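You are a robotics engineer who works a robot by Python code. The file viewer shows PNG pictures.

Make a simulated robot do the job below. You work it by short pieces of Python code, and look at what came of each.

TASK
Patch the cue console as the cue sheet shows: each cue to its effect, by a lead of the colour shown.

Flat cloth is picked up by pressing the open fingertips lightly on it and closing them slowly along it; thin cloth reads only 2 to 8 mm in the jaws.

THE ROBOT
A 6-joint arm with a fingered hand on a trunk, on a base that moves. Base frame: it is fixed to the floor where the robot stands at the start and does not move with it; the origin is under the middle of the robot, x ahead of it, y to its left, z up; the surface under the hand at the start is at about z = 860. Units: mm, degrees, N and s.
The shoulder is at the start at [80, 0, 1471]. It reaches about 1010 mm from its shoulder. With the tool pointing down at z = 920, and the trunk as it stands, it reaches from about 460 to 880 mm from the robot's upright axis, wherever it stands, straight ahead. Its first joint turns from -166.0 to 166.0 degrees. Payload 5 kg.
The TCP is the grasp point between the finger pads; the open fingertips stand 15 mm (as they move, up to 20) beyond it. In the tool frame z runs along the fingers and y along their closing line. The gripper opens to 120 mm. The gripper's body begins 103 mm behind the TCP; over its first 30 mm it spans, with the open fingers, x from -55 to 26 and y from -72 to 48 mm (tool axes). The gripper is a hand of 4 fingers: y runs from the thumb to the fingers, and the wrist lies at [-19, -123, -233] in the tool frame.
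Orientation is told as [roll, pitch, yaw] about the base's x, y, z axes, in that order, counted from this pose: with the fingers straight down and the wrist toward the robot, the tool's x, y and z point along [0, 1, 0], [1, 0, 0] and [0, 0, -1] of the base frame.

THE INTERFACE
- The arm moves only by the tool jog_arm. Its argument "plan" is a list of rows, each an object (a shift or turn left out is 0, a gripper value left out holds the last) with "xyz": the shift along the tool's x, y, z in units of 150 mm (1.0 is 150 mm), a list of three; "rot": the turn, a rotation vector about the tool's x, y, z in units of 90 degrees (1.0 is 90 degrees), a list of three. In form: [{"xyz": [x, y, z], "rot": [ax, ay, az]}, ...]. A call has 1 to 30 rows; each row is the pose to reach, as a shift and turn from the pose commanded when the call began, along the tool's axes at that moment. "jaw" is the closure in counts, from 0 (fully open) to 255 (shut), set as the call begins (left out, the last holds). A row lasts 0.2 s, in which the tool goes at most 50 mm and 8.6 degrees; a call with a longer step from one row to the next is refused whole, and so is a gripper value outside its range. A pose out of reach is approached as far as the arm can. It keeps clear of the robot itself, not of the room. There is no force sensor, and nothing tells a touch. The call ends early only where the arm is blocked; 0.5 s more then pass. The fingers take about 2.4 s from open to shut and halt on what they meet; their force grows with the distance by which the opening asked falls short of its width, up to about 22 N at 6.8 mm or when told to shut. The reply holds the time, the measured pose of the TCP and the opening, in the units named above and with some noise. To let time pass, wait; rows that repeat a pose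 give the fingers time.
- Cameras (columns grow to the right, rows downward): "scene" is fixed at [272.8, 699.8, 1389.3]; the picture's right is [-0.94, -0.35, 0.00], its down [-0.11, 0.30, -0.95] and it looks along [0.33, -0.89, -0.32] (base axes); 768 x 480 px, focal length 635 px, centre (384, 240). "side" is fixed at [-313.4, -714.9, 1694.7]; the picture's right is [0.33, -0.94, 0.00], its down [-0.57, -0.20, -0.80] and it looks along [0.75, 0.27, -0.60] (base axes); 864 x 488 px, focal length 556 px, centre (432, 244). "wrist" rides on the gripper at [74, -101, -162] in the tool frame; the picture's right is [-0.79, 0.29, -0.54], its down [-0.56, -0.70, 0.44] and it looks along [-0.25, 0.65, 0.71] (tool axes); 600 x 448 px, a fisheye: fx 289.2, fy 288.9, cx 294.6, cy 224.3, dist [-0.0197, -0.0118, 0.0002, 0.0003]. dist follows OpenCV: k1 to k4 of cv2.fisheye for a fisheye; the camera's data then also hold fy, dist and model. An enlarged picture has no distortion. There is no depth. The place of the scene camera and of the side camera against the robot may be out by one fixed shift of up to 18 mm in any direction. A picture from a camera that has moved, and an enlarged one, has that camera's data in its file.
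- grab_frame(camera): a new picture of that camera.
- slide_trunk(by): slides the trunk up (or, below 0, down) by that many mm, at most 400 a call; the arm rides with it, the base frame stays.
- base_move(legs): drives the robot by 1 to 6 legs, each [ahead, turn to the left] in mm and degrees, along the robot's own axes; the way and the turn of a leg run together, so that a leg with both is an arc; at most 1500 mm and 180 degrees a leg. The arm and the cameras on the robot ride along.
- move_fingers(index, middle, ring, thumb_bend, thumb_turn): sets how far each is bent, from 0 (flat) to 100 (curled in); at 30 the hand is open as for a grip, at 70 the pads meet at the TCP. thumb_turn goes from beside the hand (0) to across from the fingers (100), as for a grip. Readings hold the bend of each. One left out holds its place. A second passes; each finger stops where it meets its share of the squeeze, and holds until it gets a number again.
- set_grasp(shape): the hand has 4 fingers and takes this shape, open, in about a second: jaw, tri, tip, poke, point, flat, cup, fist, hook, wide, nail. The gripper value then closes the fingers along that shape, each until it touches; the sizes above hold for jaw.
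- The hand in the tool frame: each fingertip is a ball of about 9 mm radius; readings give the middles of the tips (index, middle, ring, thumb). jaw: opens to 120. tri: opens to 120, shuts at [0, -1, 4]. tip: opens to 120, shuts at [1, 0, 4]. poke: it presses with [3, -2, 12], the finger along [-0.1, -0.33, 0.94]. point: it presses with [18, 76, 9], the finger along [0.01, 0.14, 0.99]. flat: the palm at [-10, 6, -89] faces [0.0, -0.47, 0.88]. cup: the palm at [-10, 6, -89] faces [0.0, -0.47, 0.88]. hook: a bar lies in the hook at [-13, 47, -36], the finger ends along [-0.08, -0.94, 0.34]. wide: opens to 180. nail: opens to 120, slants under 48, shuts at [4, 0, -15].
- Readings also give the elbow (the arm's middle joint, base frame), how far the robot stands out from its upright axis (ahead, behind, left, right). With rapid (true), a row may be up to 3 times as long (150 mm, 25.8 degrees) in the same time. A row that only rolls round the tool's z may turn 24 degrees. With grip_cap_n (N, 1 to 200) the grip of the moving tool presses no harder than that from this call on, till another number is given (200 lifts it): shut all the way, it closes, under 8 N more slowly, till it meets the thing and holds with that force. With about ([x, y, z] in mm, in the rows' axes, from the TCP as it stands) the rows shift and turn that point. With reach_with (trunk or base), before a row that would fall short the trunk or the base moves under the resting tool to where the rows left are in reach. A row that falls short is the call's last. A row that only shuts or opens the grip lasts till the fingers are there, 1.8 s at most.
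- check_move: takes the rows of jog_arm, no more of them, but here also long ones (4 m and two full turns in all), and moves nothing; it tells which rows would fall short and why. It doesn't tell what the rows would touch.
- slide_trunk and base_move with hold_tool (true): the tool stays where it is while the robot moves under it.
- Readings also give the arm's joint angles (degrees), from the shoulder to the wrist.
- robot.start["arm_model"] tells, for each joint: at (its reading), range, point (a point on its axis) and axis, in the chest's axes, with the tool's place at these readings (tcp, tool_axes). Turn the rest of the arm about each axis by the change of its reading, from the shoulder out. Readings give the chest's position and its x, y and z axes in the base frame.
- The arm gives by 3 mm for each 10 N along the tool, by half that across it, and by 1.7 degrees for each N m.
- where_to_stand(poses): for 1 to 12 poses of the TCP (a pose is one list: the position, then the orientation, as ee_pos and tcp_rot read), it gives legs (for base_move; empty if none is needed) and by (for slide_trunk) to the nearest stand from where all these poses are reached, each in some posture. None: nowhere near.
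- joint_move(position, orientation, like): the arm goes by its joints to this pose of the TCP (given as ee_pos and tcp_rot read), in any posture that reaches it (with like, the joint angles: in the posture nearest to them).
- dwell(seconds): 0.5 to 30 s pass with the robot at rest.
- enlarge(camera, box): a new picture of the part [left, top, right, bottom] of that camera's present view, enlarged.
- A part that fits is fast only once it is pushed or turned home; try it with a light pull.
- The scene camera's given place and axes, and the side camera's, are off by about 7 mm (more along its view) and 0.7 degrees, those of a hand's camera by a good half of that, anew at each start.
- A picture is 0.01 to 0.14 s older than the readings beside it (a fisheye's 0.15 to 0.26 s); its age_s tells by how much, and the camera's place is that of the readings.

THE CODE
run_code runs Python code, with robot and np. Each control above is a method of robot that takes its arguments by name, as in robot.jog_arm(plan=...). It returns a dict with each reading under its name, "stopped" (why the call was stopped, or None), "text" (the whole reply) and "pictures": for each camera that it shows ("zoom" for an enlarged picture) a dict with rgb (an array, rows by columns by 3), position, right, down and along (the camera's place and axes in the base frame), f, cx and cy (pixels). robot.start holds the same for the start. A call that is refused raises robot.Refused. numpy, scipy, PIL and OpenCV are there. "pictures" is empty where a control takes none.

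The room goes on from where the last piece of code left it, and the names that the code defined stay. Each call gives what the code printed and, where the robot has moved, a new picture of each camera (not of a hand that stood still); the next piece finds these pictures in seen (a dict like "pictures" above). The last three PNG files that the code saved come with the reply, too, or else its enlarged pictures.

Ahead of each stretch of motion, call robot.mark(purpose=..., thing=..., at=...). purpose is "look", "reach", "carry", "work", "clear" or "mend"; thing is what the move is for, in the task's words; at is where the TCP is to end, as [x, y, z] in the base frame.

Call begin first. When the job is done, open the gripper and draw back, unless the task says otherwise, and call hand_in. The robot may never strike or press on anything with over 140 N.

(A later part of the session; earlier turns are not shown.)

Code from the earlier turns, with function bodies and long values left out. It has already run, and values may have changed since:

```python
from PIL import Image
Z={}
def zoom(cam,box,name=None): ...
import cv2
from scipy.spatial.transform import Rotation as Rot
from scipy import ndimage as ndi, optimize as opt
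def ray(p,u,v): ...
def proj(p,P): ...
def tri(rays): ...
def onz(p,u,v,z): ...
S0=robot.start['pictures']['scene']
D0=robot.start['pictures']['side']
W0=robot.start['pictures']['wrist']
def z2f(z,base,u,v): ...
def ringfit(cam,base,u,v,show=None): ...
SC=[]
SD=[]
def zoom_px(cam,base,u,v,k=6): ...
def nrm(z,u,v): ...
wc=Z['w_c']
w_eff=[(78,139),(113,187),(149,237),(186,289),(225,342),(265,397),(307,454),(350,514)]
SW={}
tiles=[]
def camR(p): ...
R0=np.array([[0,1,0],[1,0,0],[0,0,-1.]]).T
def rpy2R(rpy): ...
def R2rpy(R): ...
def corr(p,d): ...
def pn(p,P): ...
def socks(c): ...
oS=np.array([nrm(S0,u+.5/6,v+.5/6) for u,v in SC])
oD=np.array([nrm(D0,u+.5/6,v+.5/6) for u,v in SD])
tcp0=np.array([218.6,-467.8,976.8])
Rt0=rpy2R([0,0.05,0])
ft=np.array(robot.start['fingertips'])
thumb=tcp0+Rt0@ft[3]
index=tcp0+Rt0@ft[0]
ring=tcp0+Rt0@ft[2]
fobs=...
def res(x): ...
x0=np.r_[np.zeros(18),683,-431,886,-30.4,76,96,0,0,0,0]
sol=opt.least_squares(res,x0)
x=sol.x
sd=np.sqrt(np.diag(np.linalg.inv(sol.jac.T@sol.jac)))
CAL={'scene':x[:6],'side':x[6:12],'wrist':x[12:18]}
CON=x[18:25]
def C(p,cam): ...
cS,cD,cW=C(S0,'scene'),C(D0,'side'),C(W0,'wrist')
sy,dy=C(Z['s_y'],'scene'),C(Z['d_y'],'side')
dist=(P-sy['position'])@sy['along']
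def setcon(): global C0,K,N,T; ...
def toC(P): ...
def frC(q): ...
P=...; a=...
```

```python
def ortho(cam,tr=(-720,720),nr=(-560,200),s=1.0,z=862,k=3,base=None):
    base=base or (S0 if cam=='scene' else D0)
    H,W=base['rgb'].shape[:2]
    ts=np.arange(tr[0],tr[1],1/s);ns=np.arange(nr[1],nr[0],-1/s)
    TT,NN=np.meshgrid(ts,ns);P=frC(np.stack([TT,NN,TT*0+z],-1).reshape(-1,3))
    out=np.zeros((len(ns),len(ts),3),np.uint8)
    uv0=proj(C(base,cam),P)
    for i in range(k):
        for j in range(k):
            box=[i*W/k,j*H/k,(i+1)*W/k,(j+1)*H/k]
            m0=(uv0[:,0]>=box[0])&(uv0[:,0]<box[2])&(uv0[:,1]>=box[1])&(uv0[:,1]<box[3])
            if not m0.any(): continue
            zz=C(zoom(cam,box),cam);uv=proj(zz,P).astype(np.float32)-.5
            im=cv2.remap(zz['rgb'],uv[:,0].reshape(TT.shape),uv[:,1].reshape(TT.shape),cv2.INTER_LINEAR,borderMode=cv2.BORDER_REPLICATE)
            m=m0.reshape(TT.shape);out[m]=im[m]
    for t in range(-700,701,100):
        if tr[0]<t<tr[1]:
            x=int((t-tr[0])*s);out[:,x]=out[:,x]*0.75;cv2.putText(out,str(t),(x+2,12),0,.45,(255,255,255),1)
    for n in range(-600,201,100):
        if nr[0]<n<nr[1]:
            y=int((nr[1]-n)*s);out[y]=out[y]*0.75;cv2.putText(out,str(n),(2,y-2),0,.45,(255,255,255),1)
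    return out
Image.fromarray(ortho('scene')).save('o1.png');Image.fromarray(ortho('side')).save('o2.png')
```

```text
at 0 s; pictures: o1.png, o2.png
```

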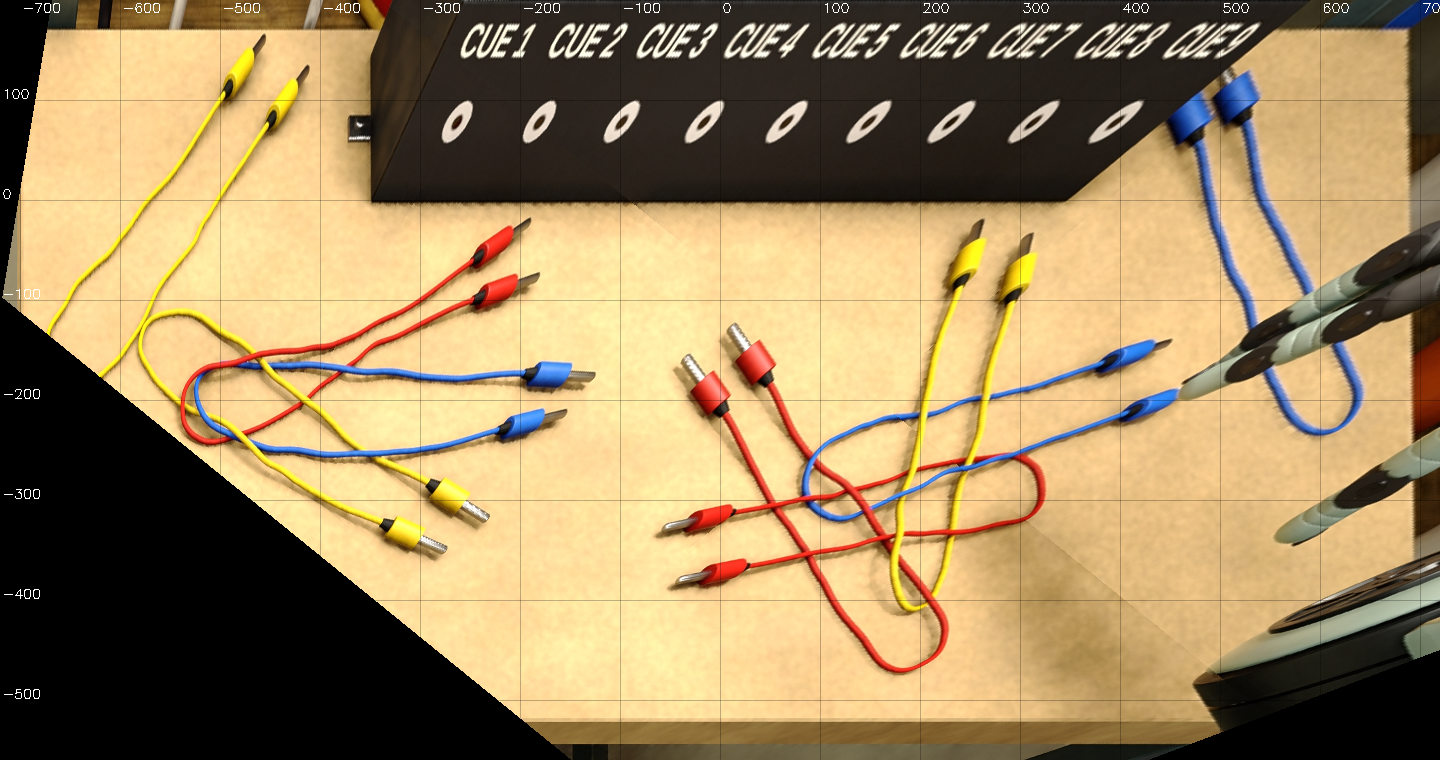

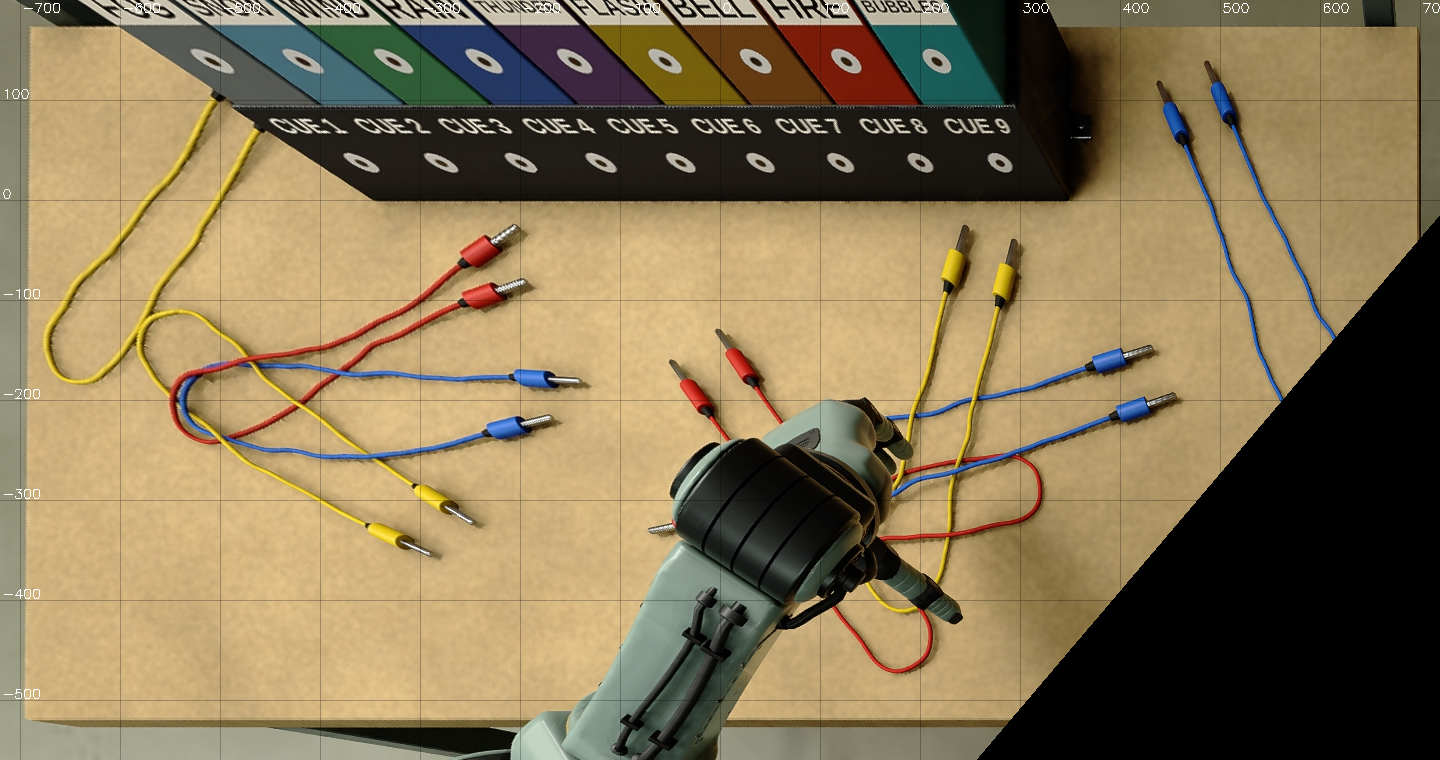

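```python
AM=robot.start['arm_model']
AX=np.array(AM['axis'],float);PT=np.array(AM['point'],float);Q0=np.array(AM['at']);RNG=np.array(AM['range'])
JI=[0,1,3,4,5,6]
for j in JI: AX[j]/=np.linalg.norm(AX[j])
TA=np.array(AM['tool_axes']).T;U_,s_,V_=np.linalg.svd(TA);TA=U_@V_;TP=np.array(AM['tcp'])
def rotm(a,th):
    Kx=np.array([[0,-a[2],a[1]],[a[2],0,-a[0]],[-a[1],a[0],0]]);return np.eye(3)+np.sin(th)*Kx+(1-np.cos(th))*Kx@Kx
def fk(q,full=False):
    R=np.eye(3);p=np.zeros(3);pts=[];axs=[]
    for j in JI:
        pts.append(R@PT[j]+p);axs.append(R@AX[j])
        Rj=rotm(AX[j],np.radians(q[j]-Q0[j]))
        p=p+R@(PT[j]-Rj@PT[j]);R=R@Rj
    if full: return R@TP+p,R@TA,np.array(pts),np.array(axs)
    return R@TP+p,R@TA
def chestT(st):
    x,y,h,z=st;return np.array([x,y,z]),Rot.from_euler('z',h,degrees=True).as_matrix()
def ik(P,R,st,q,it=60,lim=True):
    cp,cR=chestT(st);P=cR.T@(P-cp);R=cR.T@R;q=np.array(q,float)
    for k in range(it):
        p,Rr,pts,axs=fk(q,True)
        e=np.r_[P-p,200*Rot.from_matrix(R@Rr.T).as_rotvec()]
        if np.linalg.norm(e)<0.05: break
        J=np.vstack([np.cross(axs,p-pts).T,200*axs.T])
        dq=np.degrees(J.T@np.linalg.solve(J@J.T+25*np.eye(6),e))
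        m=np.abs(dq).max()
        if m>20: dq*=20/m
        q[JI]+=dq
        if lim: q=np.clip(q,RNG[:,0],RNG[:,1])
    return q,np.linalg.norm(e)
print(fk(np.zeros(7),True))
WR=np.array([-19,-123,-233.])
def hd(psi): return np.cos(np.radians(psi))*N+np.sin(np.radians(psi))*T
UP=np.array([0,0,1.])
def gripR(psi,al,B=False):
    d=hd(psi);a=np.radians(al);z=np.sin(a)*d-np.cos(a)*UP;x=np.cos(a)*d+np.sin(a)*UP
    if B:x=-x
    return np.stack([x,np.cross(z,x),z],1)
def allik(P,R,st):
    out=[]
    cp,cR=chestT(st);w=cR.T@(P+R@WR-cp);a=-np.degrees(np.arctan2(w[1],w[0]-80))
    for q5 in(-120,-40,40,120):
        for q6 in(-70,70):
            for q7 in (-90,90):
                q,e=ik(P,R,st,[a,30,0,60,q5,q6,q7],40)
                if e<1 and not any(np.abs(q-o).max()<2 for o in out): out.append(q)
    return out
ST=[-0.3,-1.4,0,1470]
for z in (1470,1370,1270):
  for i in (0,4,8,9,13,17):
    R=gripR(0,40);P=K[i]-18*N
    print(z,i,[q.round(0) for q in allik(P,R,[0,-1,0,z])])
```

```text
(array([   37.83,    19.49, -1007.  ]), array([[ 0. ,  0.8, -0.6],
       [ 1. , -0. , -0. ],
       [-0. , -0.6, -0.8]]), array([[  80.  ,    0.2 ,  105.1 ],
       [  79.98,    0.18,    0.1 ],
       [ 118.67,    0.02, -407.06],
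       [  79.96,    0.02, -515.76],
       [  79.91,    0.04, -746.91],
       [  79.9 ,    0.06, -816.89]]), array([[ 0., -0., -1.],
       [-0., -1.,  0.],
       [-0., -1.,  0.],
       [-0., -0., -1.],
       [-0., -1.,  0.],
       [-0., -0., -1.]]))
1470 0 []
1470 4 [array([ 25.,  28.,   0.,  58., -48., -60., 124.]), array([ 25.,  28.,   0.,  58., 132.,  60., -56.])]
1470 8 [array([ 54.,  40.,   0.,  36., -38., -33., 104.]), array([ 54.,  40.,   0.,  36., 142.,  33., -76.])]
1470 9 [array([ -2.,  48.,   0.,  38., -52., -81., 143.]), array([ -2.,  48.,   0.,  38., 128.,  81., -37.])]
1470 13 [array([ 25.,  28.,   0.,  75., -43., -72., 111.]), array([ 25.,  28.,   0.,  75., 137.,  72., -69.])]
1470 17 [array([ 54.,  37.,   0.,  60., -26., -50.,  88.]), array([ 54.,  37.,   0.,  60., 154.,  50., -92.])]
1370 0 [array([ -2.,  48.,   0.,  39., -52., -82., 142.]), array([ -2.,  48.,   0.,  39., 128.,  82., -38.])]
1370 4 [array([ 25.,  28.,   0.,  75., -43., -73., 111.]), array([ 25.,  28.,   0.,  75., 137.,  73., -69.])]
1370 8 [array([ 54.,  37.,   0.,  61., -26., -51.,  88.]), array([ 54.,  37.,   0.,  61., 154.,  51., -92.])]
1370 9 [array([ -2.,  48.,   0.,  56., -52., -92., 129.]), array([ -2.,  48.,   0.,  56., 128.,  92., -51.])]
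1370 13 [array([ 25.,  31.,   0.,  86., -41., -83., 101.]), array([ 25.,  31.,   0.,  86., 139.,  83., -79.])]
1370 17 [array([ 54.,  39.,   0.,  73., -22., -64.,  81.]), array([ 54.,  39.,   0.,  73., 158.,  64., -99.])]
1270 0 [array([ -2.,  48.,   0.,  57., -52., -92., 128.]), array([ -2.,  48.,   0.,  57., 128.,  92., -52.])]
1270 4 [array([ 25.,  32.,   0.,  86., -41., -84., 101.]), array([ 25.,  32.,   0.,  86., 139.,  84., -79.])]
1270 8 [array([ 54.,  39.,   0.,  73., -22., -64.,  81.]), array([ 54.,  39.,   0.,  73., 158.,  64., -99.])]
1270 9 [array([  -2.,   52.,    0.,   64.,  -53., -100.,  119.]), array([ -2.,  52.,   0.,  64., 127., 100., -61.])]
1270 13 [array([ 25.,  38.,   0.,  92., -40., -93.,  93.]), array([ 25.,  38.,   0.,  92., 140.,  93., -87.])]
1270 17 [array([ 54.,  44.,   0.,  80., -21., -76.,  76.]), array([  54.,   44.,    0.,   80.,  159.,   76., -104.])]
at 0 s; pictures: none, as the robot has not moved
```

```python
DIM=dict(rb=8.0,Lb=30.0,rp=3.2,Lp=30.0)
def axis(psi,pit): return np.cos(np.radians(pit))*hd(psi)+np.sin(np.radians(pit))*UP
def contour(c,a,o,D=DIM,pinvis=None):
    rb,Lb,rp,Lp=D['rb'],D['Lb'],D['rp'],D['Lp']
    v=o-c;va=v@a;vp=v-va*a;dist=np.linalg.norm(vp);e1=vp/dist;e2=np.cross(a,e1)
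    P=[];Nn=[];Tg=[];kind=[]
    for sg in(1,-1):
        for r,ss,kd in((rb,np.linspace(-Lb/2+2,Lb/2-2,12),0),(rp,np.linspace(Lb/2+1.5,Lb/2+Lp-3.5,14),1)):
            ph=np.arccos(r/dist);n=np.cos(ph)*e1+sg*np.sin(ph)*e2
            for s in ss: P.append(c+s*a+r*n);Nn.append(n);Tg.append(a);kind.append(kd)
    for sg in(1,-1):
        far=(sg*(va-sg*Lb/2)>0)
        for th in np.radians([-70,-58,-46,-34,-20,-7,7,20,34,46,58,70]):
            n=(-1 if far else 1)*np.cos(th)*e1+np.sin(th)*e2
            P.append(c+sg*a*(Lb/2-.15)+(rb-.15)*n);Nn.append(sg*a);Tg.append(np.cross(a,n));kind.append(2 if (abs(th)>.55 or not far) else 4)
    cc=c+a*(Lb/2+Lp-rp);w=(o-cc)/np.linalg.norm(o-cc);f1=a-(a@w)*w;f1/=np.linalg.norm(f1);f2=np.cross(w,f1)
    for th in np.radians([-40,-20,0,20,40]):
        n=np.cos(th)*f1+np.sin(th)*f2;P.append(cc+rp*n);Nn.append(n);Tg.append(np.cross(w,n));kind.append(3)
    return np.array(P),np.array(Nn),np.array(Tg),np.array(kind)
def hidden_by_body(P,c,a,o,D=DIM):
    d=o-P;d/=np.linalg.norm(d,axis=1)[:,None];S=np.linspace(.5,60,60)
    Q=P[:,None]+S[None,:,None]*d[:,None]-c;s=Q@a;r=np.linalg.norm(Q-s[...,None]*a,axis=2)
    return ((np.abs(s)<D['Lb']/2+.5)&(r<D['rb']+.3)).any(1)
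def memb(rgb,col):
    x=rgb.astype(np.float32)+6;r,g,b=x[...,0],x[...,1],x[...,2]
    if col=='r': m=(r-np.maximum(g,b))/r;lo,hi=.25,.6
    elif col=='b': m=(b-r)/b;lo,hi=.15,.55
    else: m=np.where(g>.62*r,(np.minimum(r,g)-b)/np.maximum(r,g),0);lo,hi=.36,.66
    return np.clip((m-lo)/(hi-lo),0,1).astype(np.float32)
def prep(z,col):
    lab=cv2.cvtColor(z['rgb'],cv2.COLOR_RGB2LAB).astype(np.float32);lab[...,0]*=.5
    z['lab']=cv2.GaussianBlur(lab,(0,0),1.0);z['m']=cv2.GaussianBlur(memb(z['rgb'],col),(0,0),1.0);return z
def samp(im,uv): return cv2.remap(im,(uv[...,0]-.5).astype(np.float32),(uv[...,1]-.5).astype(np.float32),cv2.INTER_LINEAR,borderMode=cv2.BORDER_REPLICATE)
def edges(z,c,a,rng,D=DIM,mask=None):
    o=z['position'];P,Nn,Tg,kind=contour(c,a,o,D)
    uv=proj(z,P);tg=proj(z,P+.1*Tg)-uv;n=np.stack([tg[:,1],-tg[:,0]],1);n/=np.linalg.norm(n,axis=1)[:,None]+1e-9
    n*=np.sign(((proj(z,P+.1*Nn)-uv)*n).sum(1))[:,None]
    sc=z['f']/((c-o)@z['along']);R=max(rng*sc,2.5)
    ss=np.linspace(-R,R,41);Q=uv[:,None]+ss[None,:,None]*n[:,None]
    g=np.linalg.norm(samp(z['lab'],Q+n[:,None])-samp(z['lab'],Q-n[:,None]),axis=2)
    dd=max(2.5,.5*sc)
    gm=np.clip(samp(z['m'],Q-dd*n[:,None])-samp(z['m'],Q+dd*n[:,None]),0,1)
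    body=np.isin(kind,(0,2))
    g=np.where(body[:,None],g*gm,g)
    k=(np.minimum(g,45+.2*g)*np.exp(-.5*(ss/R/.9)**2)).argmax(1);st=g[np.arange(len(k)),k]
    H,W=z['m'].shape
    ok=(st>5)&(k>0)&(k<40)&(kind!=4)&(uv[:,0]>3)&(uv[:,1]>3)&(uv[:,0]<W-3)&(uv[:,1]<H-3)
    ok&=~(np.isin(kind,(1,3))&hidden_by_body(P,c,a,o,D))
    if mask is not None: ok&=mask(P,o)
    return uv+ss[k][:,None]*n,n,ok,kind,sc
def fitplug(views,x0,prior,mask=None,rngs=(3,2,1.3,.8,.5,.5),D=DIM,pinw=1.0):
    x=np.array(x0,float);xp=np.array(x0,float);prior=np.array(prior,float)
    for it,rng in enumerate(rngs):
        E=[edges(z,x[:3],axis(*x[3:]),rng,D,mask) for z in views]
        def rs(x):
            out=[]
            for z,(q,n,ok,kind,sc) in zip(views,E):
                P=contour(x[:3],axis(*x[3:]),z['position'],D)[0]
                w=np.where(kind==1,pinw if it>0 else 0,np.where(kind==3,.3 if it>1 else 0,1))
                e=(((proj(z,P)-q)*n).sum(1)*w)[ok]/sc/(rng*.3)
                out.append(np.sign(e)*np.sqrt(np.log1p(e*e)))
            return np.concatenate(out+[(x-xp)/prior])
        s=opt.least_squares(rs,x,x_scale=1,max_nfev=15);x=s.x
    return x,E
def overlay(z,x,E=None,size=256,half=48,D=DIM,extra=None):
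    c=x[:3];a=axis(*x[3:]);P,_,_,kind=contour(c,a,z['position'],D)
    ctr=proj(z,c+12*a);sc=z['f']/((c-z['position'])@z['along']);k=size/(2*half*sc)
    M=np.array([[k,0,size/2-k*(ctr[0]-.5)-.5],[0,k,size/2-k*(ctr[1]-.5)-.5]])
    im=cv2.warpAffine(z['rgb'],M,(size,size),flags=cv2.INTER_LINEAR)
    f=lambda uv:tuple(int(round(v*16)) for v in((uv-ctr)*k+size/2-.5))
    for i,uv in enumerate(proj(z,P)):
        cv2.circle(im,f(uv),14,(0,255,0) if(E is None or E[2][i]) else (255,0,255),-1,cv2.LINE_AA,4)
    if extra is not None:
        for uv in np.atleast_2d(proj(z,extra)): cv2.circle(im,f(uv),14,(0,255,255),-1,cv2.LINE_AA,4)
    return im
def view(cam,P,col=None,k=6,base=None):
    base=base or {'scene':S0,'side':D0}[cam]
    u,v=proj(C(base,cam),P);H,W=base['rgb'].shape[:2]
    if not(0<u<W and 0<v<H): return None
    raw=zoom_px(cam,base,u,v,k);z=C(raw,cam);z['raw']=raw
    return prep(z,col) if col else z
PL={'Y1a':(-484,119,30),'Y1b':(-440,90,32),'R1a':(-235,-50,52),'R1b':(-232,-95,73),'B1a':(-180,-178,93),'B1b':(-208,-226,75),'Y2a':(-282,-299,123),'Y2b':(-328,-336,116),
'R2a':(22,-167,-33),'R2b':(-22,-197,-33),'R3a':(-14,-321,-103),'R3b':(-1,-374,-103),'Y3a':(238,-70,16),'Y3b':(289,-83,13),'B2a':(396,-162,73),'B2b':(419,-209,73),'B3a':(458,76,-22),'B3b':(504,97,-22)}
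FIT={};tiles=[];VW={}
for nm,(t,n,psi) in PL.items():
    c=frC([t,n,868.3]);col=nm[0].lower()
    cams=['scene'] if nm[:2] in('Y1','R3') else ['side'] if nm[:2]=='B3' else ['scene','side']
    vs=[view(cm,c,col) for cm in cams];VW[nm]=vs
    x,E=fitplug(vs,np.r_[c,psi,0],[8,8,3 if len(vs)>1 else .02,8,3 if len(vs)>1 else .02],rngs=(7,5,3,2,1.3,.8,.5))
    FIT[nm]=x;print(nm,toC(x[:3]),x[3:])
    tiles+=[overlay(z,x,e,200) for z,e in zip(vs,E)]
while len(tiles)%6: tiles.append(tiles[0]*0)
Image.fromarray(np.vstack([np.hstack(tiles[i:i+6]) for i in range(0,len(tiles),6)])).save('t.png')
```

```text
Y1a [-485.86  111.75  868.3 ] [34.68 -0.  ]
Y1b [-442.96   81.47  868.3 ] [34.62 -0.  ]
R1a [-233.07  -55.58  866.5 ] [52.48 -2.84]
R1b [-229.88  -99.42  866.38] [69.93  0.78]
B1a [-178.23 -182.19  866.99] [98.38  4.52]
B1b [-204.68 -230.98  866.91] [75.46  0.85]
Y2a [-276.21 -301.91  867.11] [120.99   0.28]
Y2b [-321.17 -338.93  867.66] [113.8    0.81]
R2a [  27.32 -169.8   866.39] [-35.1    1.61]
R2b [ -17.68 -200.23  866.58] [-35.92   1.41]
R3a [ -22.67 -325.76  868.3 ] [-101.12    0.  ]
R3b [  -8.97 -378.53  868.3 ] [-100.3    0. ]
Y3a [236.22 -72.33 866.22] [16.78  0.84]
Y3b [286.49 -86.67 866.33] [13.82  0.63]
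B2a [ 391.87 -164.39  867.28] [70.43 -2.1 ]
B2b [ 415.01 -212.67  867.89] [68.13 -4.97]
B3a [458.42  70.92 868.3 ] [-23.65  -0.  ]
B3b [505.66  90.74 868.3 ] [-23.65  -0.  ]
at 0 s; pictures: t.png
```

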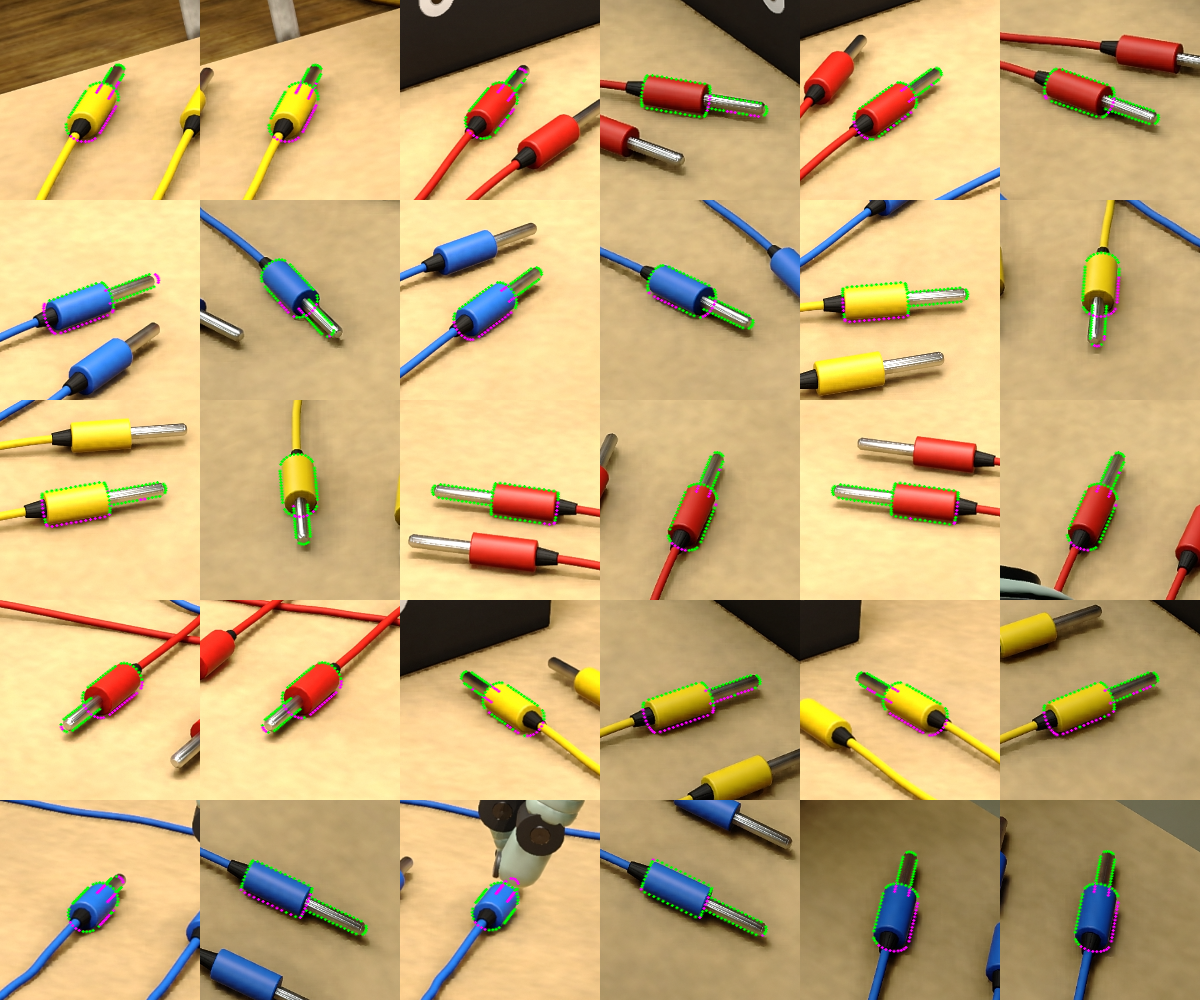

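```python
for nm in ['R3a','R3b','R2a','R2b','B1a','B1b']:
    z=view('wrist',FIT[nm][:3],nm[0].lower(),k=7,base=W0);VW[nm].append(z)
names=['R3a','R3b','R2a','R2b','B1a','B1b','Y2a','Y2b','R1a','R1b','Y3a','Y3b']
DIM.update(rb=7.5,Lb=28,rp=3.0,Lp=28)
for nm in names:
    x0=FIT[nm].copy();x0[2]=867.5;x0[4]=0
    FIT[nm],E=fitplug(VW[nm],x0,[8,8,3,8,3],rngs=(4,3,2,1.3,.8))
for rep in range(3):
    EE={nm:[edges(z,FIT[nm][:3],axis(*FIT[nm][3:]),1.3) for z in VW[nm]] for nm in names}
    def rs(y):
        D=dict(zip(DIM,y[:4]));out=[]
        for i,nm in enumerate(names):
            x=y[4+5*i:9+5*i]
            for z,(q,n,ok,kind,sc) in zip(VW[nm],EE[nm]):
                P=contour(x[:3],axis(*x[3:]),z['position'],D)[0];out.append((((proj(z,P)-q)*n).sum(1))[ok]/sc)
        return np.concatenate(out)
    s=opt.least_squares(rs,np.r_[list(DIM.values()),np.concatenate([FIT[n] for n in names])],loss='cauchy',f_scale=.3,max_nfev=8)
    DIM.update(zip(DIM,s.x[:4]));print(DIM,np.median(np.abs(s.fun)))
    for i,nm in enumerate(names): FIT[nm]=s.x[4+5*i:9+5*i]
tiles=[]
for nm in names:
    print(nm,toC(FIT[nm][:3]),FIT[nm][3:])
for nm in names[:5]:
    tiles+=[overlay(z,FIT[nm],e,300,42) for z,e in zip(VW[nm],EE[nm])]
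def sheet(tiles,n,name='t.png'):
    tiles=list(tiles)
    while len(tiles)%n: tiles.append(tiles[0]*0)
    Image.fromarray(np.vstack([np.hstack(tiles[i:i+n]) for i in range(0,len(tiles),n)])).save(name)
sheet(tiles[:12],4)
```

```text
{'rb': np.float64(7.345587900788543), 'Lb': np.float64(29.48224513419688), 'rp': np.float64(3.0546371506557586), 'Lp': np.float64(29.02537206134916)} 0.09047790244620083
{'rb': np.float64(7.326280203399315), 'Lb': np.float64(29.908081387606725), 'rp': np.float64(3.0705175188656937), 'Lp': np.float64(29.59764016367426)} 0.08007105350854549
{'rb': np.float64(7.327672738278376), 'Lb': np.float64(29.96792846643466), 'rp': np.float64(3.0777173025428373), 'Lp': np.float64(29.723921499566078)} 0.07297143702864631
R3a [ -21.42 -324.6   868.08] [-102.26   -0.03]
R3b [  -8.03 -377.66  868.33] [-101.35   -0.06]
R2a [  26.79 -170.22  867.35] [-33.91  -0.01]
R2b [ -18.02 -200.43  867.49] [-35.25  -0.08]
B1a [-177.6  -181.76  867.48] [93.37 -0.23]
B1b [-204.48 -230.81  867.8 ] [76.1  -0.54]
Y2a [-276.45 -302.34  867.97] [121.84  -0.09]
Y2b [-320.94 -338.71  868.05] [114.3   0.1]
R1a [-233.18  -55.26  867.03] [55.39 -0.12]
R1b [-229.7   -99.35  867.18] [70.33 -0.25]
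Y3a [236.02 -72.1  867.08] [17.11 -0.47]
Y3b [286.42 -86.46 867.07] [14.02 -0.37]
at 0 s; pictures: t.png
```

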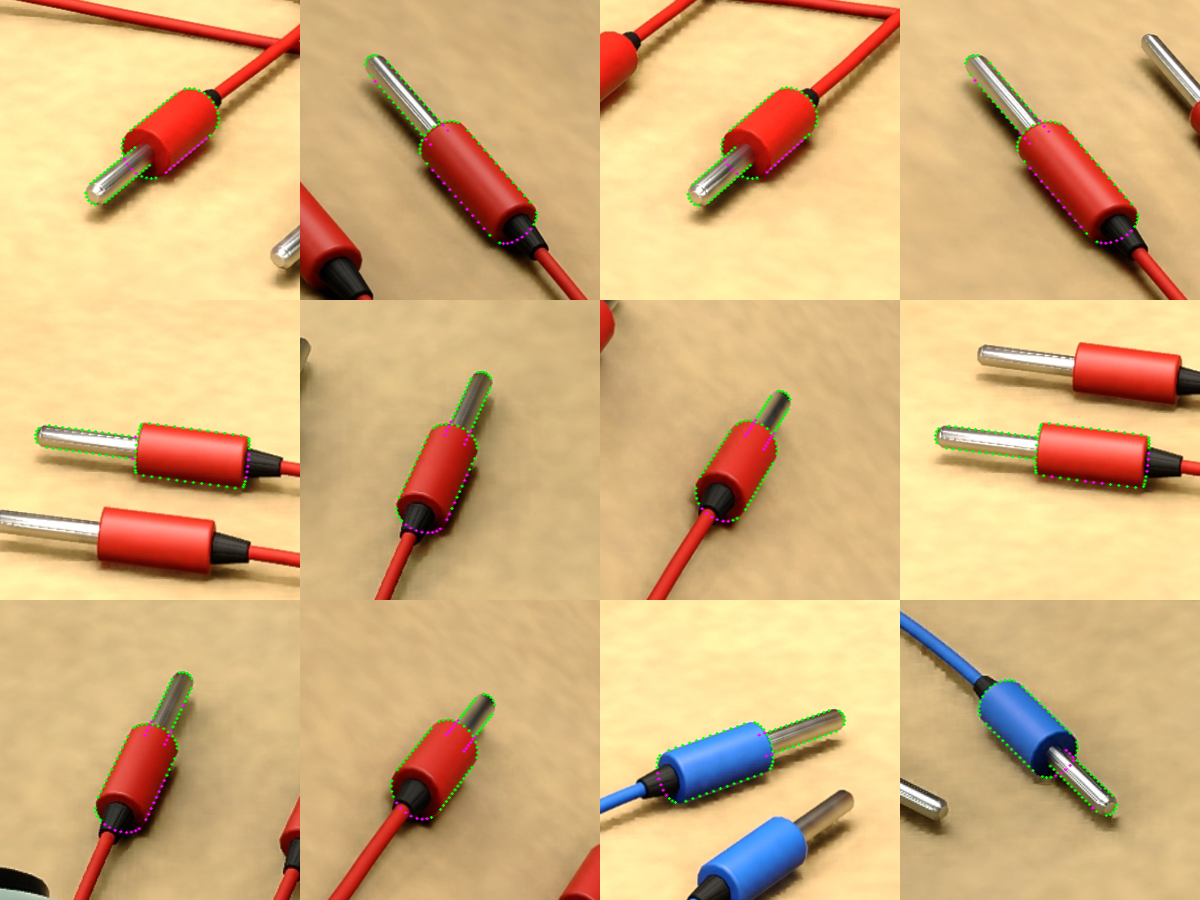

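```python
DIM.update(rb=7.4,Lb=30,rp=3.05,Lp=29.8)
for nm in ['Y1a','Y1b','B2a','B2b','B3a','B3b']:
    x0=FIT[nm].copy();x0[2]=867;x0[4]=0
    FIT[nm],E=fitplug(VW[nm],x0,[8,8,3 if len(VW[nm])>1 else .02,8,.05],rngs=(4,3,2,1.3,.8,.5));print(nm,toC(FIT[nm][:3]),FIT[nm][3:])
def stC(t,n,hrel,z):
    p=frC([t,n,0]);return [p[0],p[1],CON[3]+hrel,z]
def rep(st,names,al=40,B=False):
    for nm in names:
        if isinstance(nm,int): P,R=K[nm]-18*N,gripR(0,al,B)
        else: P,R=FIT[nm][:3],gripR(FIT[nm][3],al,B)
        s=allik(P,R,st);cp,cR=chestT(st)
        print('  ',nm,[(q[JI].round(0).astype(int).tolist(),int((cR@fk(q,True)[2][2]+cp)[2])) for q in s])
for z in (1470,1370):
    print(z);rep([0,-1,0,z],list(PL))
print('B');rep([0,-1,0,1400],list(PL)+[0,4,8,9,13,17],B=True)
```

```text
Y1a [-484.98  115.92  867.  ] [35.75 -0.01]
Y1b [-442.     85.42  867.  ] [35.77 -0.01]
B2a [ 391.88 -163.95  867.56] [73.06 -0.01]
B2b [ 415.46 -212.57  867.74] [71.23 -0.02]
B3a [457.11  72.6  867.  ] [-22.53  -0.01]
B3b [504.47  92.34 867.  ] [-22.64  -0.01]
1470
   Y1a []
   Y1b []
   R1a []
   R1b []
   B1a []
   B1b []
   Y2a []
   Y2b []
   R2a [([43, 0, 92, -3, -39, 58], 1062)]
   R2b [([38, -5, 97, -8, -40, 64], 1061)]
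   R3a [([65, 4, 87, 52, -89, -34], 1067), ([65, 4, 87, -128, 89, 146], 1067)]
   R3b [([72, -1, 93, 52, -94, -36], 1062), ([72, -1, 93, -128, 94, 144], 1062)]
   Y3a [([44, 31, 46, -52, -53, 130], 1142), ([44, 31, 46, 128, 53, -50], 1142)]
   Y3b [([51, 30, 48, -48, -47, 122], 1138), ([51, 30, 48, 132, 47, -58], 1138)]
   B2a []
   B2b []
   B3a []
   B3b []
1370
   Y1a []
   Y1b []
   R1a []
   R1b []
   B1a []
   B1b []
   Y2a []
   Y2b []
   R2a [([43, 1, 107, -2, -56, 57], 963)]
   R2b [([38, -4, 113, -6, -57, 62], 961)]
   R3a [([65, 5, 103, 53, -99, -20], 967), ([65, 5, 103, -127, 99, 160], 967)]
   R3b [([72, 0, 108, 54, -104, -23], 962), ([72, 0, 109, -126, 104, 157], 962)]
   Y3a [([44, 28, 69, -43, -66, 114], 1030), ([44, 28, 69, 137, 66, -66], 1030)]
   Y3b [([51, 27, 70, -38, -61, 105], 1026), ([51, 27, 70, 142, 60, -75], 1026)]
   B2a []
   B2b [([56, 50, 28, -52, -87, 156], 1138), ([56, 50, 28, 128, 87, -24], 1138)]
   B3a []
   B3b []
B
   Y1a []
   Y1b []
   R1a [([8, 25, 73, -27, -53, -19], 1048), ([8, 25, 73, 153, 53, 161], 1048)]
   R1b [([3, 24, 75, -40, -64, 0], 1044)]
   B1a [([1, 19, 82, -49, -84, 16], 1029), ([1, 19, 82, 131, 84, -164], 1029)]
   B1b [([-3, 8, 98, -44, -78, 4], 1002)]
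   Y2a [([-13, 27, 70, -52, -114, 46], 1055), ([-13, 27, 70, 128, 114, -134], 1055)]
   Y2b [([-20, 25, 73, -52, -115, 45], 1047), ([-20, 25, 73, 128, 115, -135], 1047)]
   R2a [([58, 33, 59, 51, -108, -155], 1081), ([58, 33, 59, -129, 108, 25], 1081)]
   R2b [([55, 26, 72, 53, -110, -150], 1051), ([55, 26, 72, -127, 110, 30], 1051)]
   R3a []
   R3b []
   Y3a [([67, 42, 44, 52, -71, -135], 1123), ([67, 42, 44, -128, 71, 45], 1123)]
   Y3b [([72, 54, 20, 55, -70, -150], 1191), ([72, 54, 20, -125, 70, 30], 1190)]
   B2a [([71, 27, 70, 19, -48, -78], 1055), ([71, 27, 70, -161, 48, 102], 1055)]
   B2b [([77, 24, 74, 25, -52, -87], 1045), ([77, 24, 74, -155, 52, 94], 1045)]
   B3a []
   B3b []
   0 [([20, 34, 64, 36, -59, -101], 1084), ([20, 34, 64, -144, 59, 79], 1084)]
   4 [([48, 38, 57, 49, -76, -126], 1102), ([48, 38, 57, -131, 76, 54], 1102)]
   8 []
   9 [([20, 37, 76, 32, -70, -92], 1096), ([20, 37, 76, -148, 70, 88], 1096)]
   13 [([48, 40, 70, 47, -86, -115], 1111), ([48, 40, 70, -133, 86, 65], 1111)]
   17 []
at 0 s; pictures: none, as the robot has not moved
```

```python
zoom('scene',[505,305,633,385],'x1');zoom('wrist',[150,130,320,300],'x2');zoom('scene',[150,390,300,480],'x3')
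```

```text
at 0 s; pictures: x1.png, x2.png, x3.png
```

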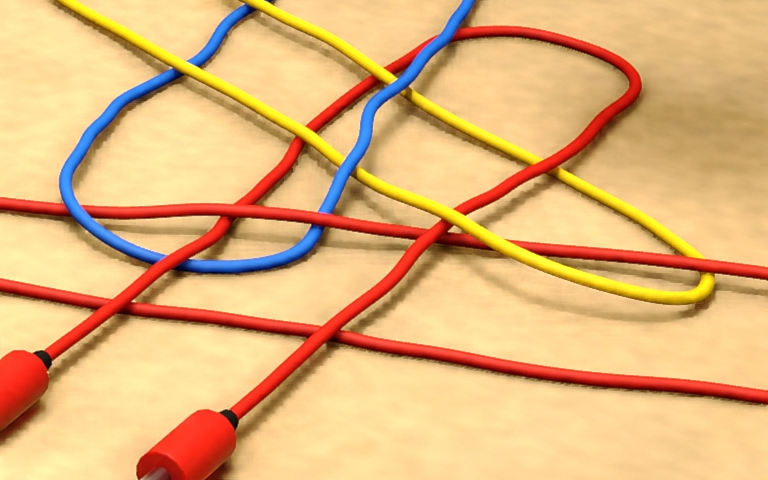

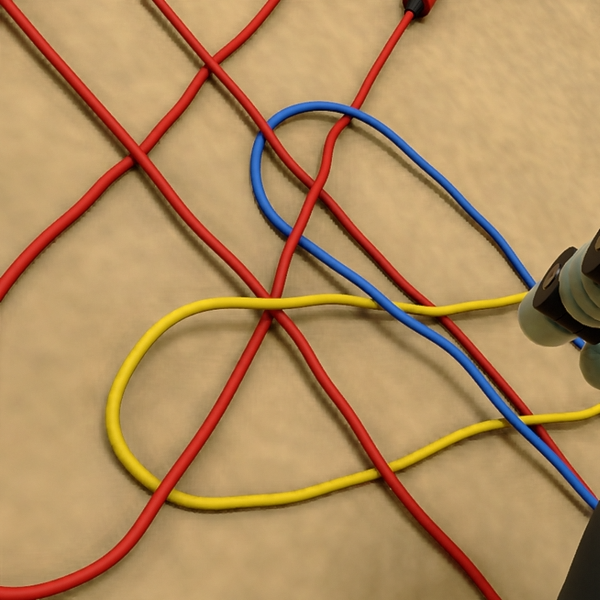

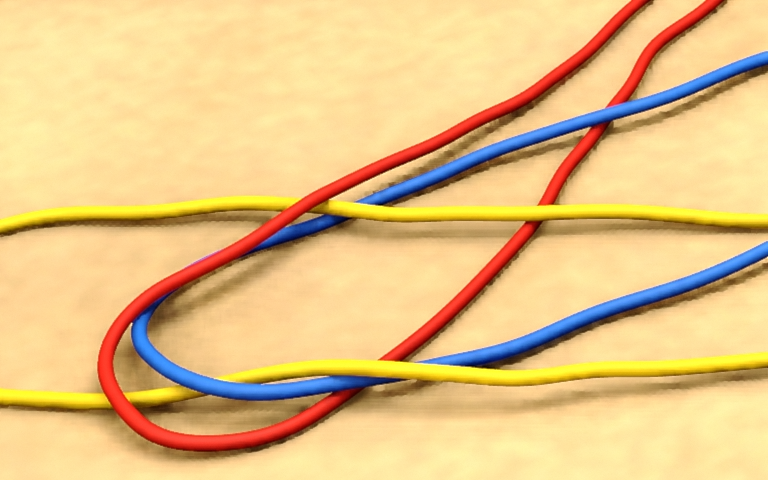

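```python
LOG=[];LAST={}
def upd(r,tag=''):
    global LAST
    LAST=r;LOG.append((tag,{k:v for k,v in r.items() if k not in('pictures','text')}))
    return r
def brief(r=None):
    r=r or LAST
    R=rpy2R(r['tcp_rot']);P=np.array(r['ee_pos'])
    s='t=%.1f stop=%s C=%s w=%s q=%s chest=%s'%(r['clock'],r['stopped'],toC(P).round(1),r['gripper_width'],r['joint angles'],r['chest position'])
    if 'CMD' in globals(): s+=' err(C)=%s rot=%s'%((toC(P)-toC(CMD[0])).round(1),np.degrees(Rot.from_matrix(CMD[1].T@R).as_rotvec()).round(2))
    print(s);print('   tips',r['fingertips'],'bend',r['bend'])
CMD=[np.array([218.6,-467.6,976.6]),rpy2R([0,0,0])]
robot.mark(purpose='reach',thing='first plug of the red lead for cue 7',at=FIT['R3a'][:3].round().tolist())
r=upd(robot.set_grasp(shape='tip'));print(r['text'])
zoom('scene',[560,130,768,320],'s_h')
```

```text
clock: 0.9
ee_pos: [217.9, -467.2, 976.4]
tcp_rot: [0.0, 0.1, 0.0]
gripper_width: 115.9
shape: tip
bend: [32.0, 90.0, 94.0, 30.0, 97.0]
fingertips: [[0.7, 63.9, 4.8], [-12.0, -4.6, -49.8], [-33.5, -7.4, -62.4], [0.2, -69.4, 1.7]]
joint angles: [88.1, 18.3, 0.0, 97.8, 39.6, -109.4, -72.2]
elbow: [85.4, -163.1, 1096.5]
trunk travel left (down, up): [-750.0, 90.0]
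robot x, y, heading: [-0.0, -1.0, -0.0]
stands out: [296.0, 296.0, 338.0, 536.0]
chest position: [-0.4, -1.4, 1470.0]
chest axes: [[1.0, 0.0, 0.0], [0.0, 1.0, 0.0002], [0.0, -0.0002, 1.0]]
at 1 s; pictures: scene, wrist, side, s_h.png
```

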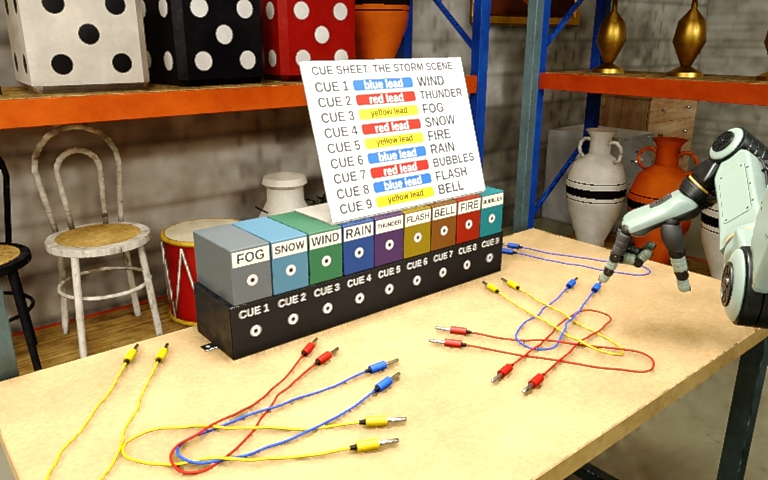

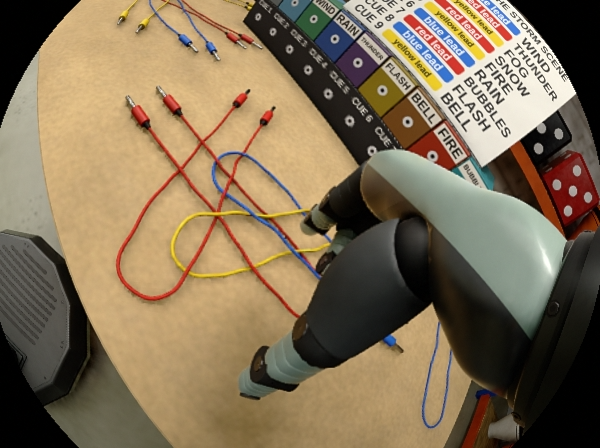

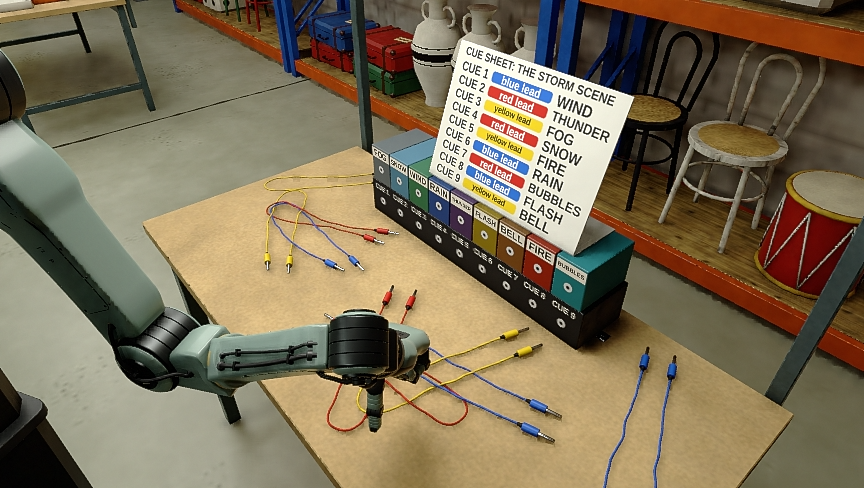

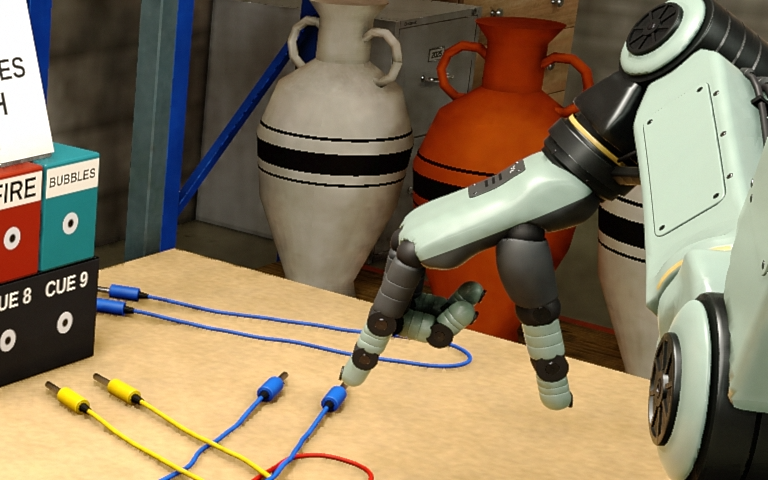

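```python
def curST():
    x,y,h=LAST['robot x, y, heading'];c=LAST['chest position'];return [c[0],c[1],h,c[2]]
def path(wps,v=42,w=7.6,blend=40,vend=None):
    P0,Rr=CMD
    X=[np.zeros(6)];prev=np.zeros(3)
    for P,R in wps:
        rv=Rot.from_matrix(Rr.T@R).as_rotvec();n=np.linalg.norm(rv)
        if n>1e-6:
            alt=rv*(1-2*np.pi/n)
            if np.linalg.norm(alt-prev)<np.linalg.norm(rv-prev): rv=alt
        prev=rv;X.append(np.r_[Rr.T@(P-P0),np.degrees(rv)*v/w])
    ln=lambda d:max(np.linalg.norm(d[:3]),np.linalg.norm(d[3:]))
    pts=[X[0]]
    for i in range(1,len(X)-1):
        a,b=X[i]-X[i-1],X[i+1]-X[i];ra=min(blend/max(ln(a),1e-6),.5);rb=min(blend/max(ln(b),1e-6),.5)
        A,B=X[i]-ra*a,X[i]+rb*b
        for s in np.linspace(0,1,12): pts.append((1-s)**2*A+2*s*(1-s)*X[i]+s*s*B)
    pts.append(X[-1]);pts=np.array(pts)
    S=np.r_[0,np.cumsum([ln(d)+1e-9 for d in np.diff(pts,axis=0)])];L=S[-1]
    n=1
    while True:
        prof=np.minimum(1,np.minimum((np.arange(n)+1)/2.5,(n-np.arange(n))/3.0))
        if prof.sum()*v>=L: break
        n+=1
    s=np.cumsum(prof)/prof.sum()*L
    Y=np.stack([np.interp(s,S,pts[:,k]) for k in range(6)],1)
    return [(P0+Rr@y[:3],Rr@Rot.from_rotvec(np.radians(y[3:]*w/v)).as_matrix()) for y in Y]
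def rows(poses):
    P0,Rr=CMD;out=[];prev=np.zeros(3)
    for P,R in poses:
        rv=Rot.from_matrix(Rr.T@R).as_rotvec();n=np.linalg.norm(rv)
        if n>1e-6:
            alt=rv*(1-2*np.pi/n)
            if np.linalg.norm(alt-prev)<np.linalg.norm(rv-prev): rv=alt
        prev=rv
        out.append({'xyz':[float(round(a,5)) for a in Rr.T@(P-P0)/150],'rot':[float(round(a,5)) for a in np.degrees(rv)/90]})
    return out
def simq(poses,st=None,q=None,show=True):
    st=st or curST();q=np.array(q if q is not None else LAST['joint angles']);cp,cR=chestT(st);Q=[];es=[];el=[]
    for P,R in poses:
        q,e=ik(P,R,st,q);Q.append(q);es.append(e);el.append(toC(cR@fk(q,True)[2][2]+cp))
    Q=np.array(Q);el=np.array(el)
    if show: print('rows',len(poses),'maxerr %.1f'%max(es),'qmin',Q.min(0)[JI].round(0),'qmax',Q.max(0)[JI].round(0),'maxstep %.0f'%(np.abs(np.diff(Q,axis=0)).max() if len(Q)>1 else 0),'elbow',el[el[:,2].argmin()].round(0))
    return Q,max(es)
def run(poses,tag='',**kw):
    global CMD
    while poses:
        part,poses=poses[:30],poses[30:]
        r=upd(robot.jog_arm(plan=rows(part),**kw),tag);kw={}
        CMD=[part[-1][0].copy(),part[-1][1].copy()]
        LOG[-1][1]['cmd']=[CMD[0].copy(),CMD[1].copy()]
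        if r['stopped']: print('STOPPED',r['text']);break
    brief(r);return r
def go(wps,tag='',v=42,w=7.6,blend=40,**kw):
    ps=path(wps,v,w,blend);Q,e=simq(ps)
    assert e<2,'unreachable'
    return run(ps,tag,**kw)
AL=32;PINCH=np.array([.5,0,5.]);BACK=4.0
def grasp_pose(x,B=False,al=None,h=0):
    R=gripR(x[3],al or AL,B);c=x[:3]-BACK*hd(x[3]);c[2]=869.3+h
    return c-R@PINCH,R
JAWO=int(255*(1-38/120))
Pg,Rg=grasp_pose(FIT['R3a'],h=45)
ps=path([(Pg+[0,0,50]-40*hd(-102),Rg),(Pg,Rg)]);simq(ps)
print(robot.check_move(plan=rows(ps))['text'])
r=run(ps,'pre R3a',jaw=JAWO);print(r['pictures'].keys())
```

```text
rows 10 maxerr 0.0 qmin [  64.    3.   98.   40. -109.  -69.] qmax [ 87.  18. 103.  47. -92. -26.] maxstep 7 elbow [ -38. -697. 1065.]
every row is in reach
fingertips at the last pose, as now bent (base frame): [[479.0, -278.0, 915.0], [402.0, -295.0, 955.0], [391.0, -317.0, 955.0], [351.0, -238.0, 917.0]]
t=3.3 stop=None C=[ -16.  -323.5  920. ] w=36.9 q=[63.6, 2.6, 0.0, 100.8, 46.5, -92.4, -28.0] chest=[-0.2, -1.3, 1470.0] err(C)=[-1.5 -0.4  1.7] rot=[ 0.09 -0.1  -0.15]
   tips [[-0.3, 27.1, 4.7], [-11.1, -4.2, -56.4], [-32.6, -8.1, -65.9], [0.0, -29.4, 2.2]] bend [57.0, 93.0, 95.0, 58.0, 100.0]
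dict_keys([])
at 3 s; pictures: scene, wrist, side
```

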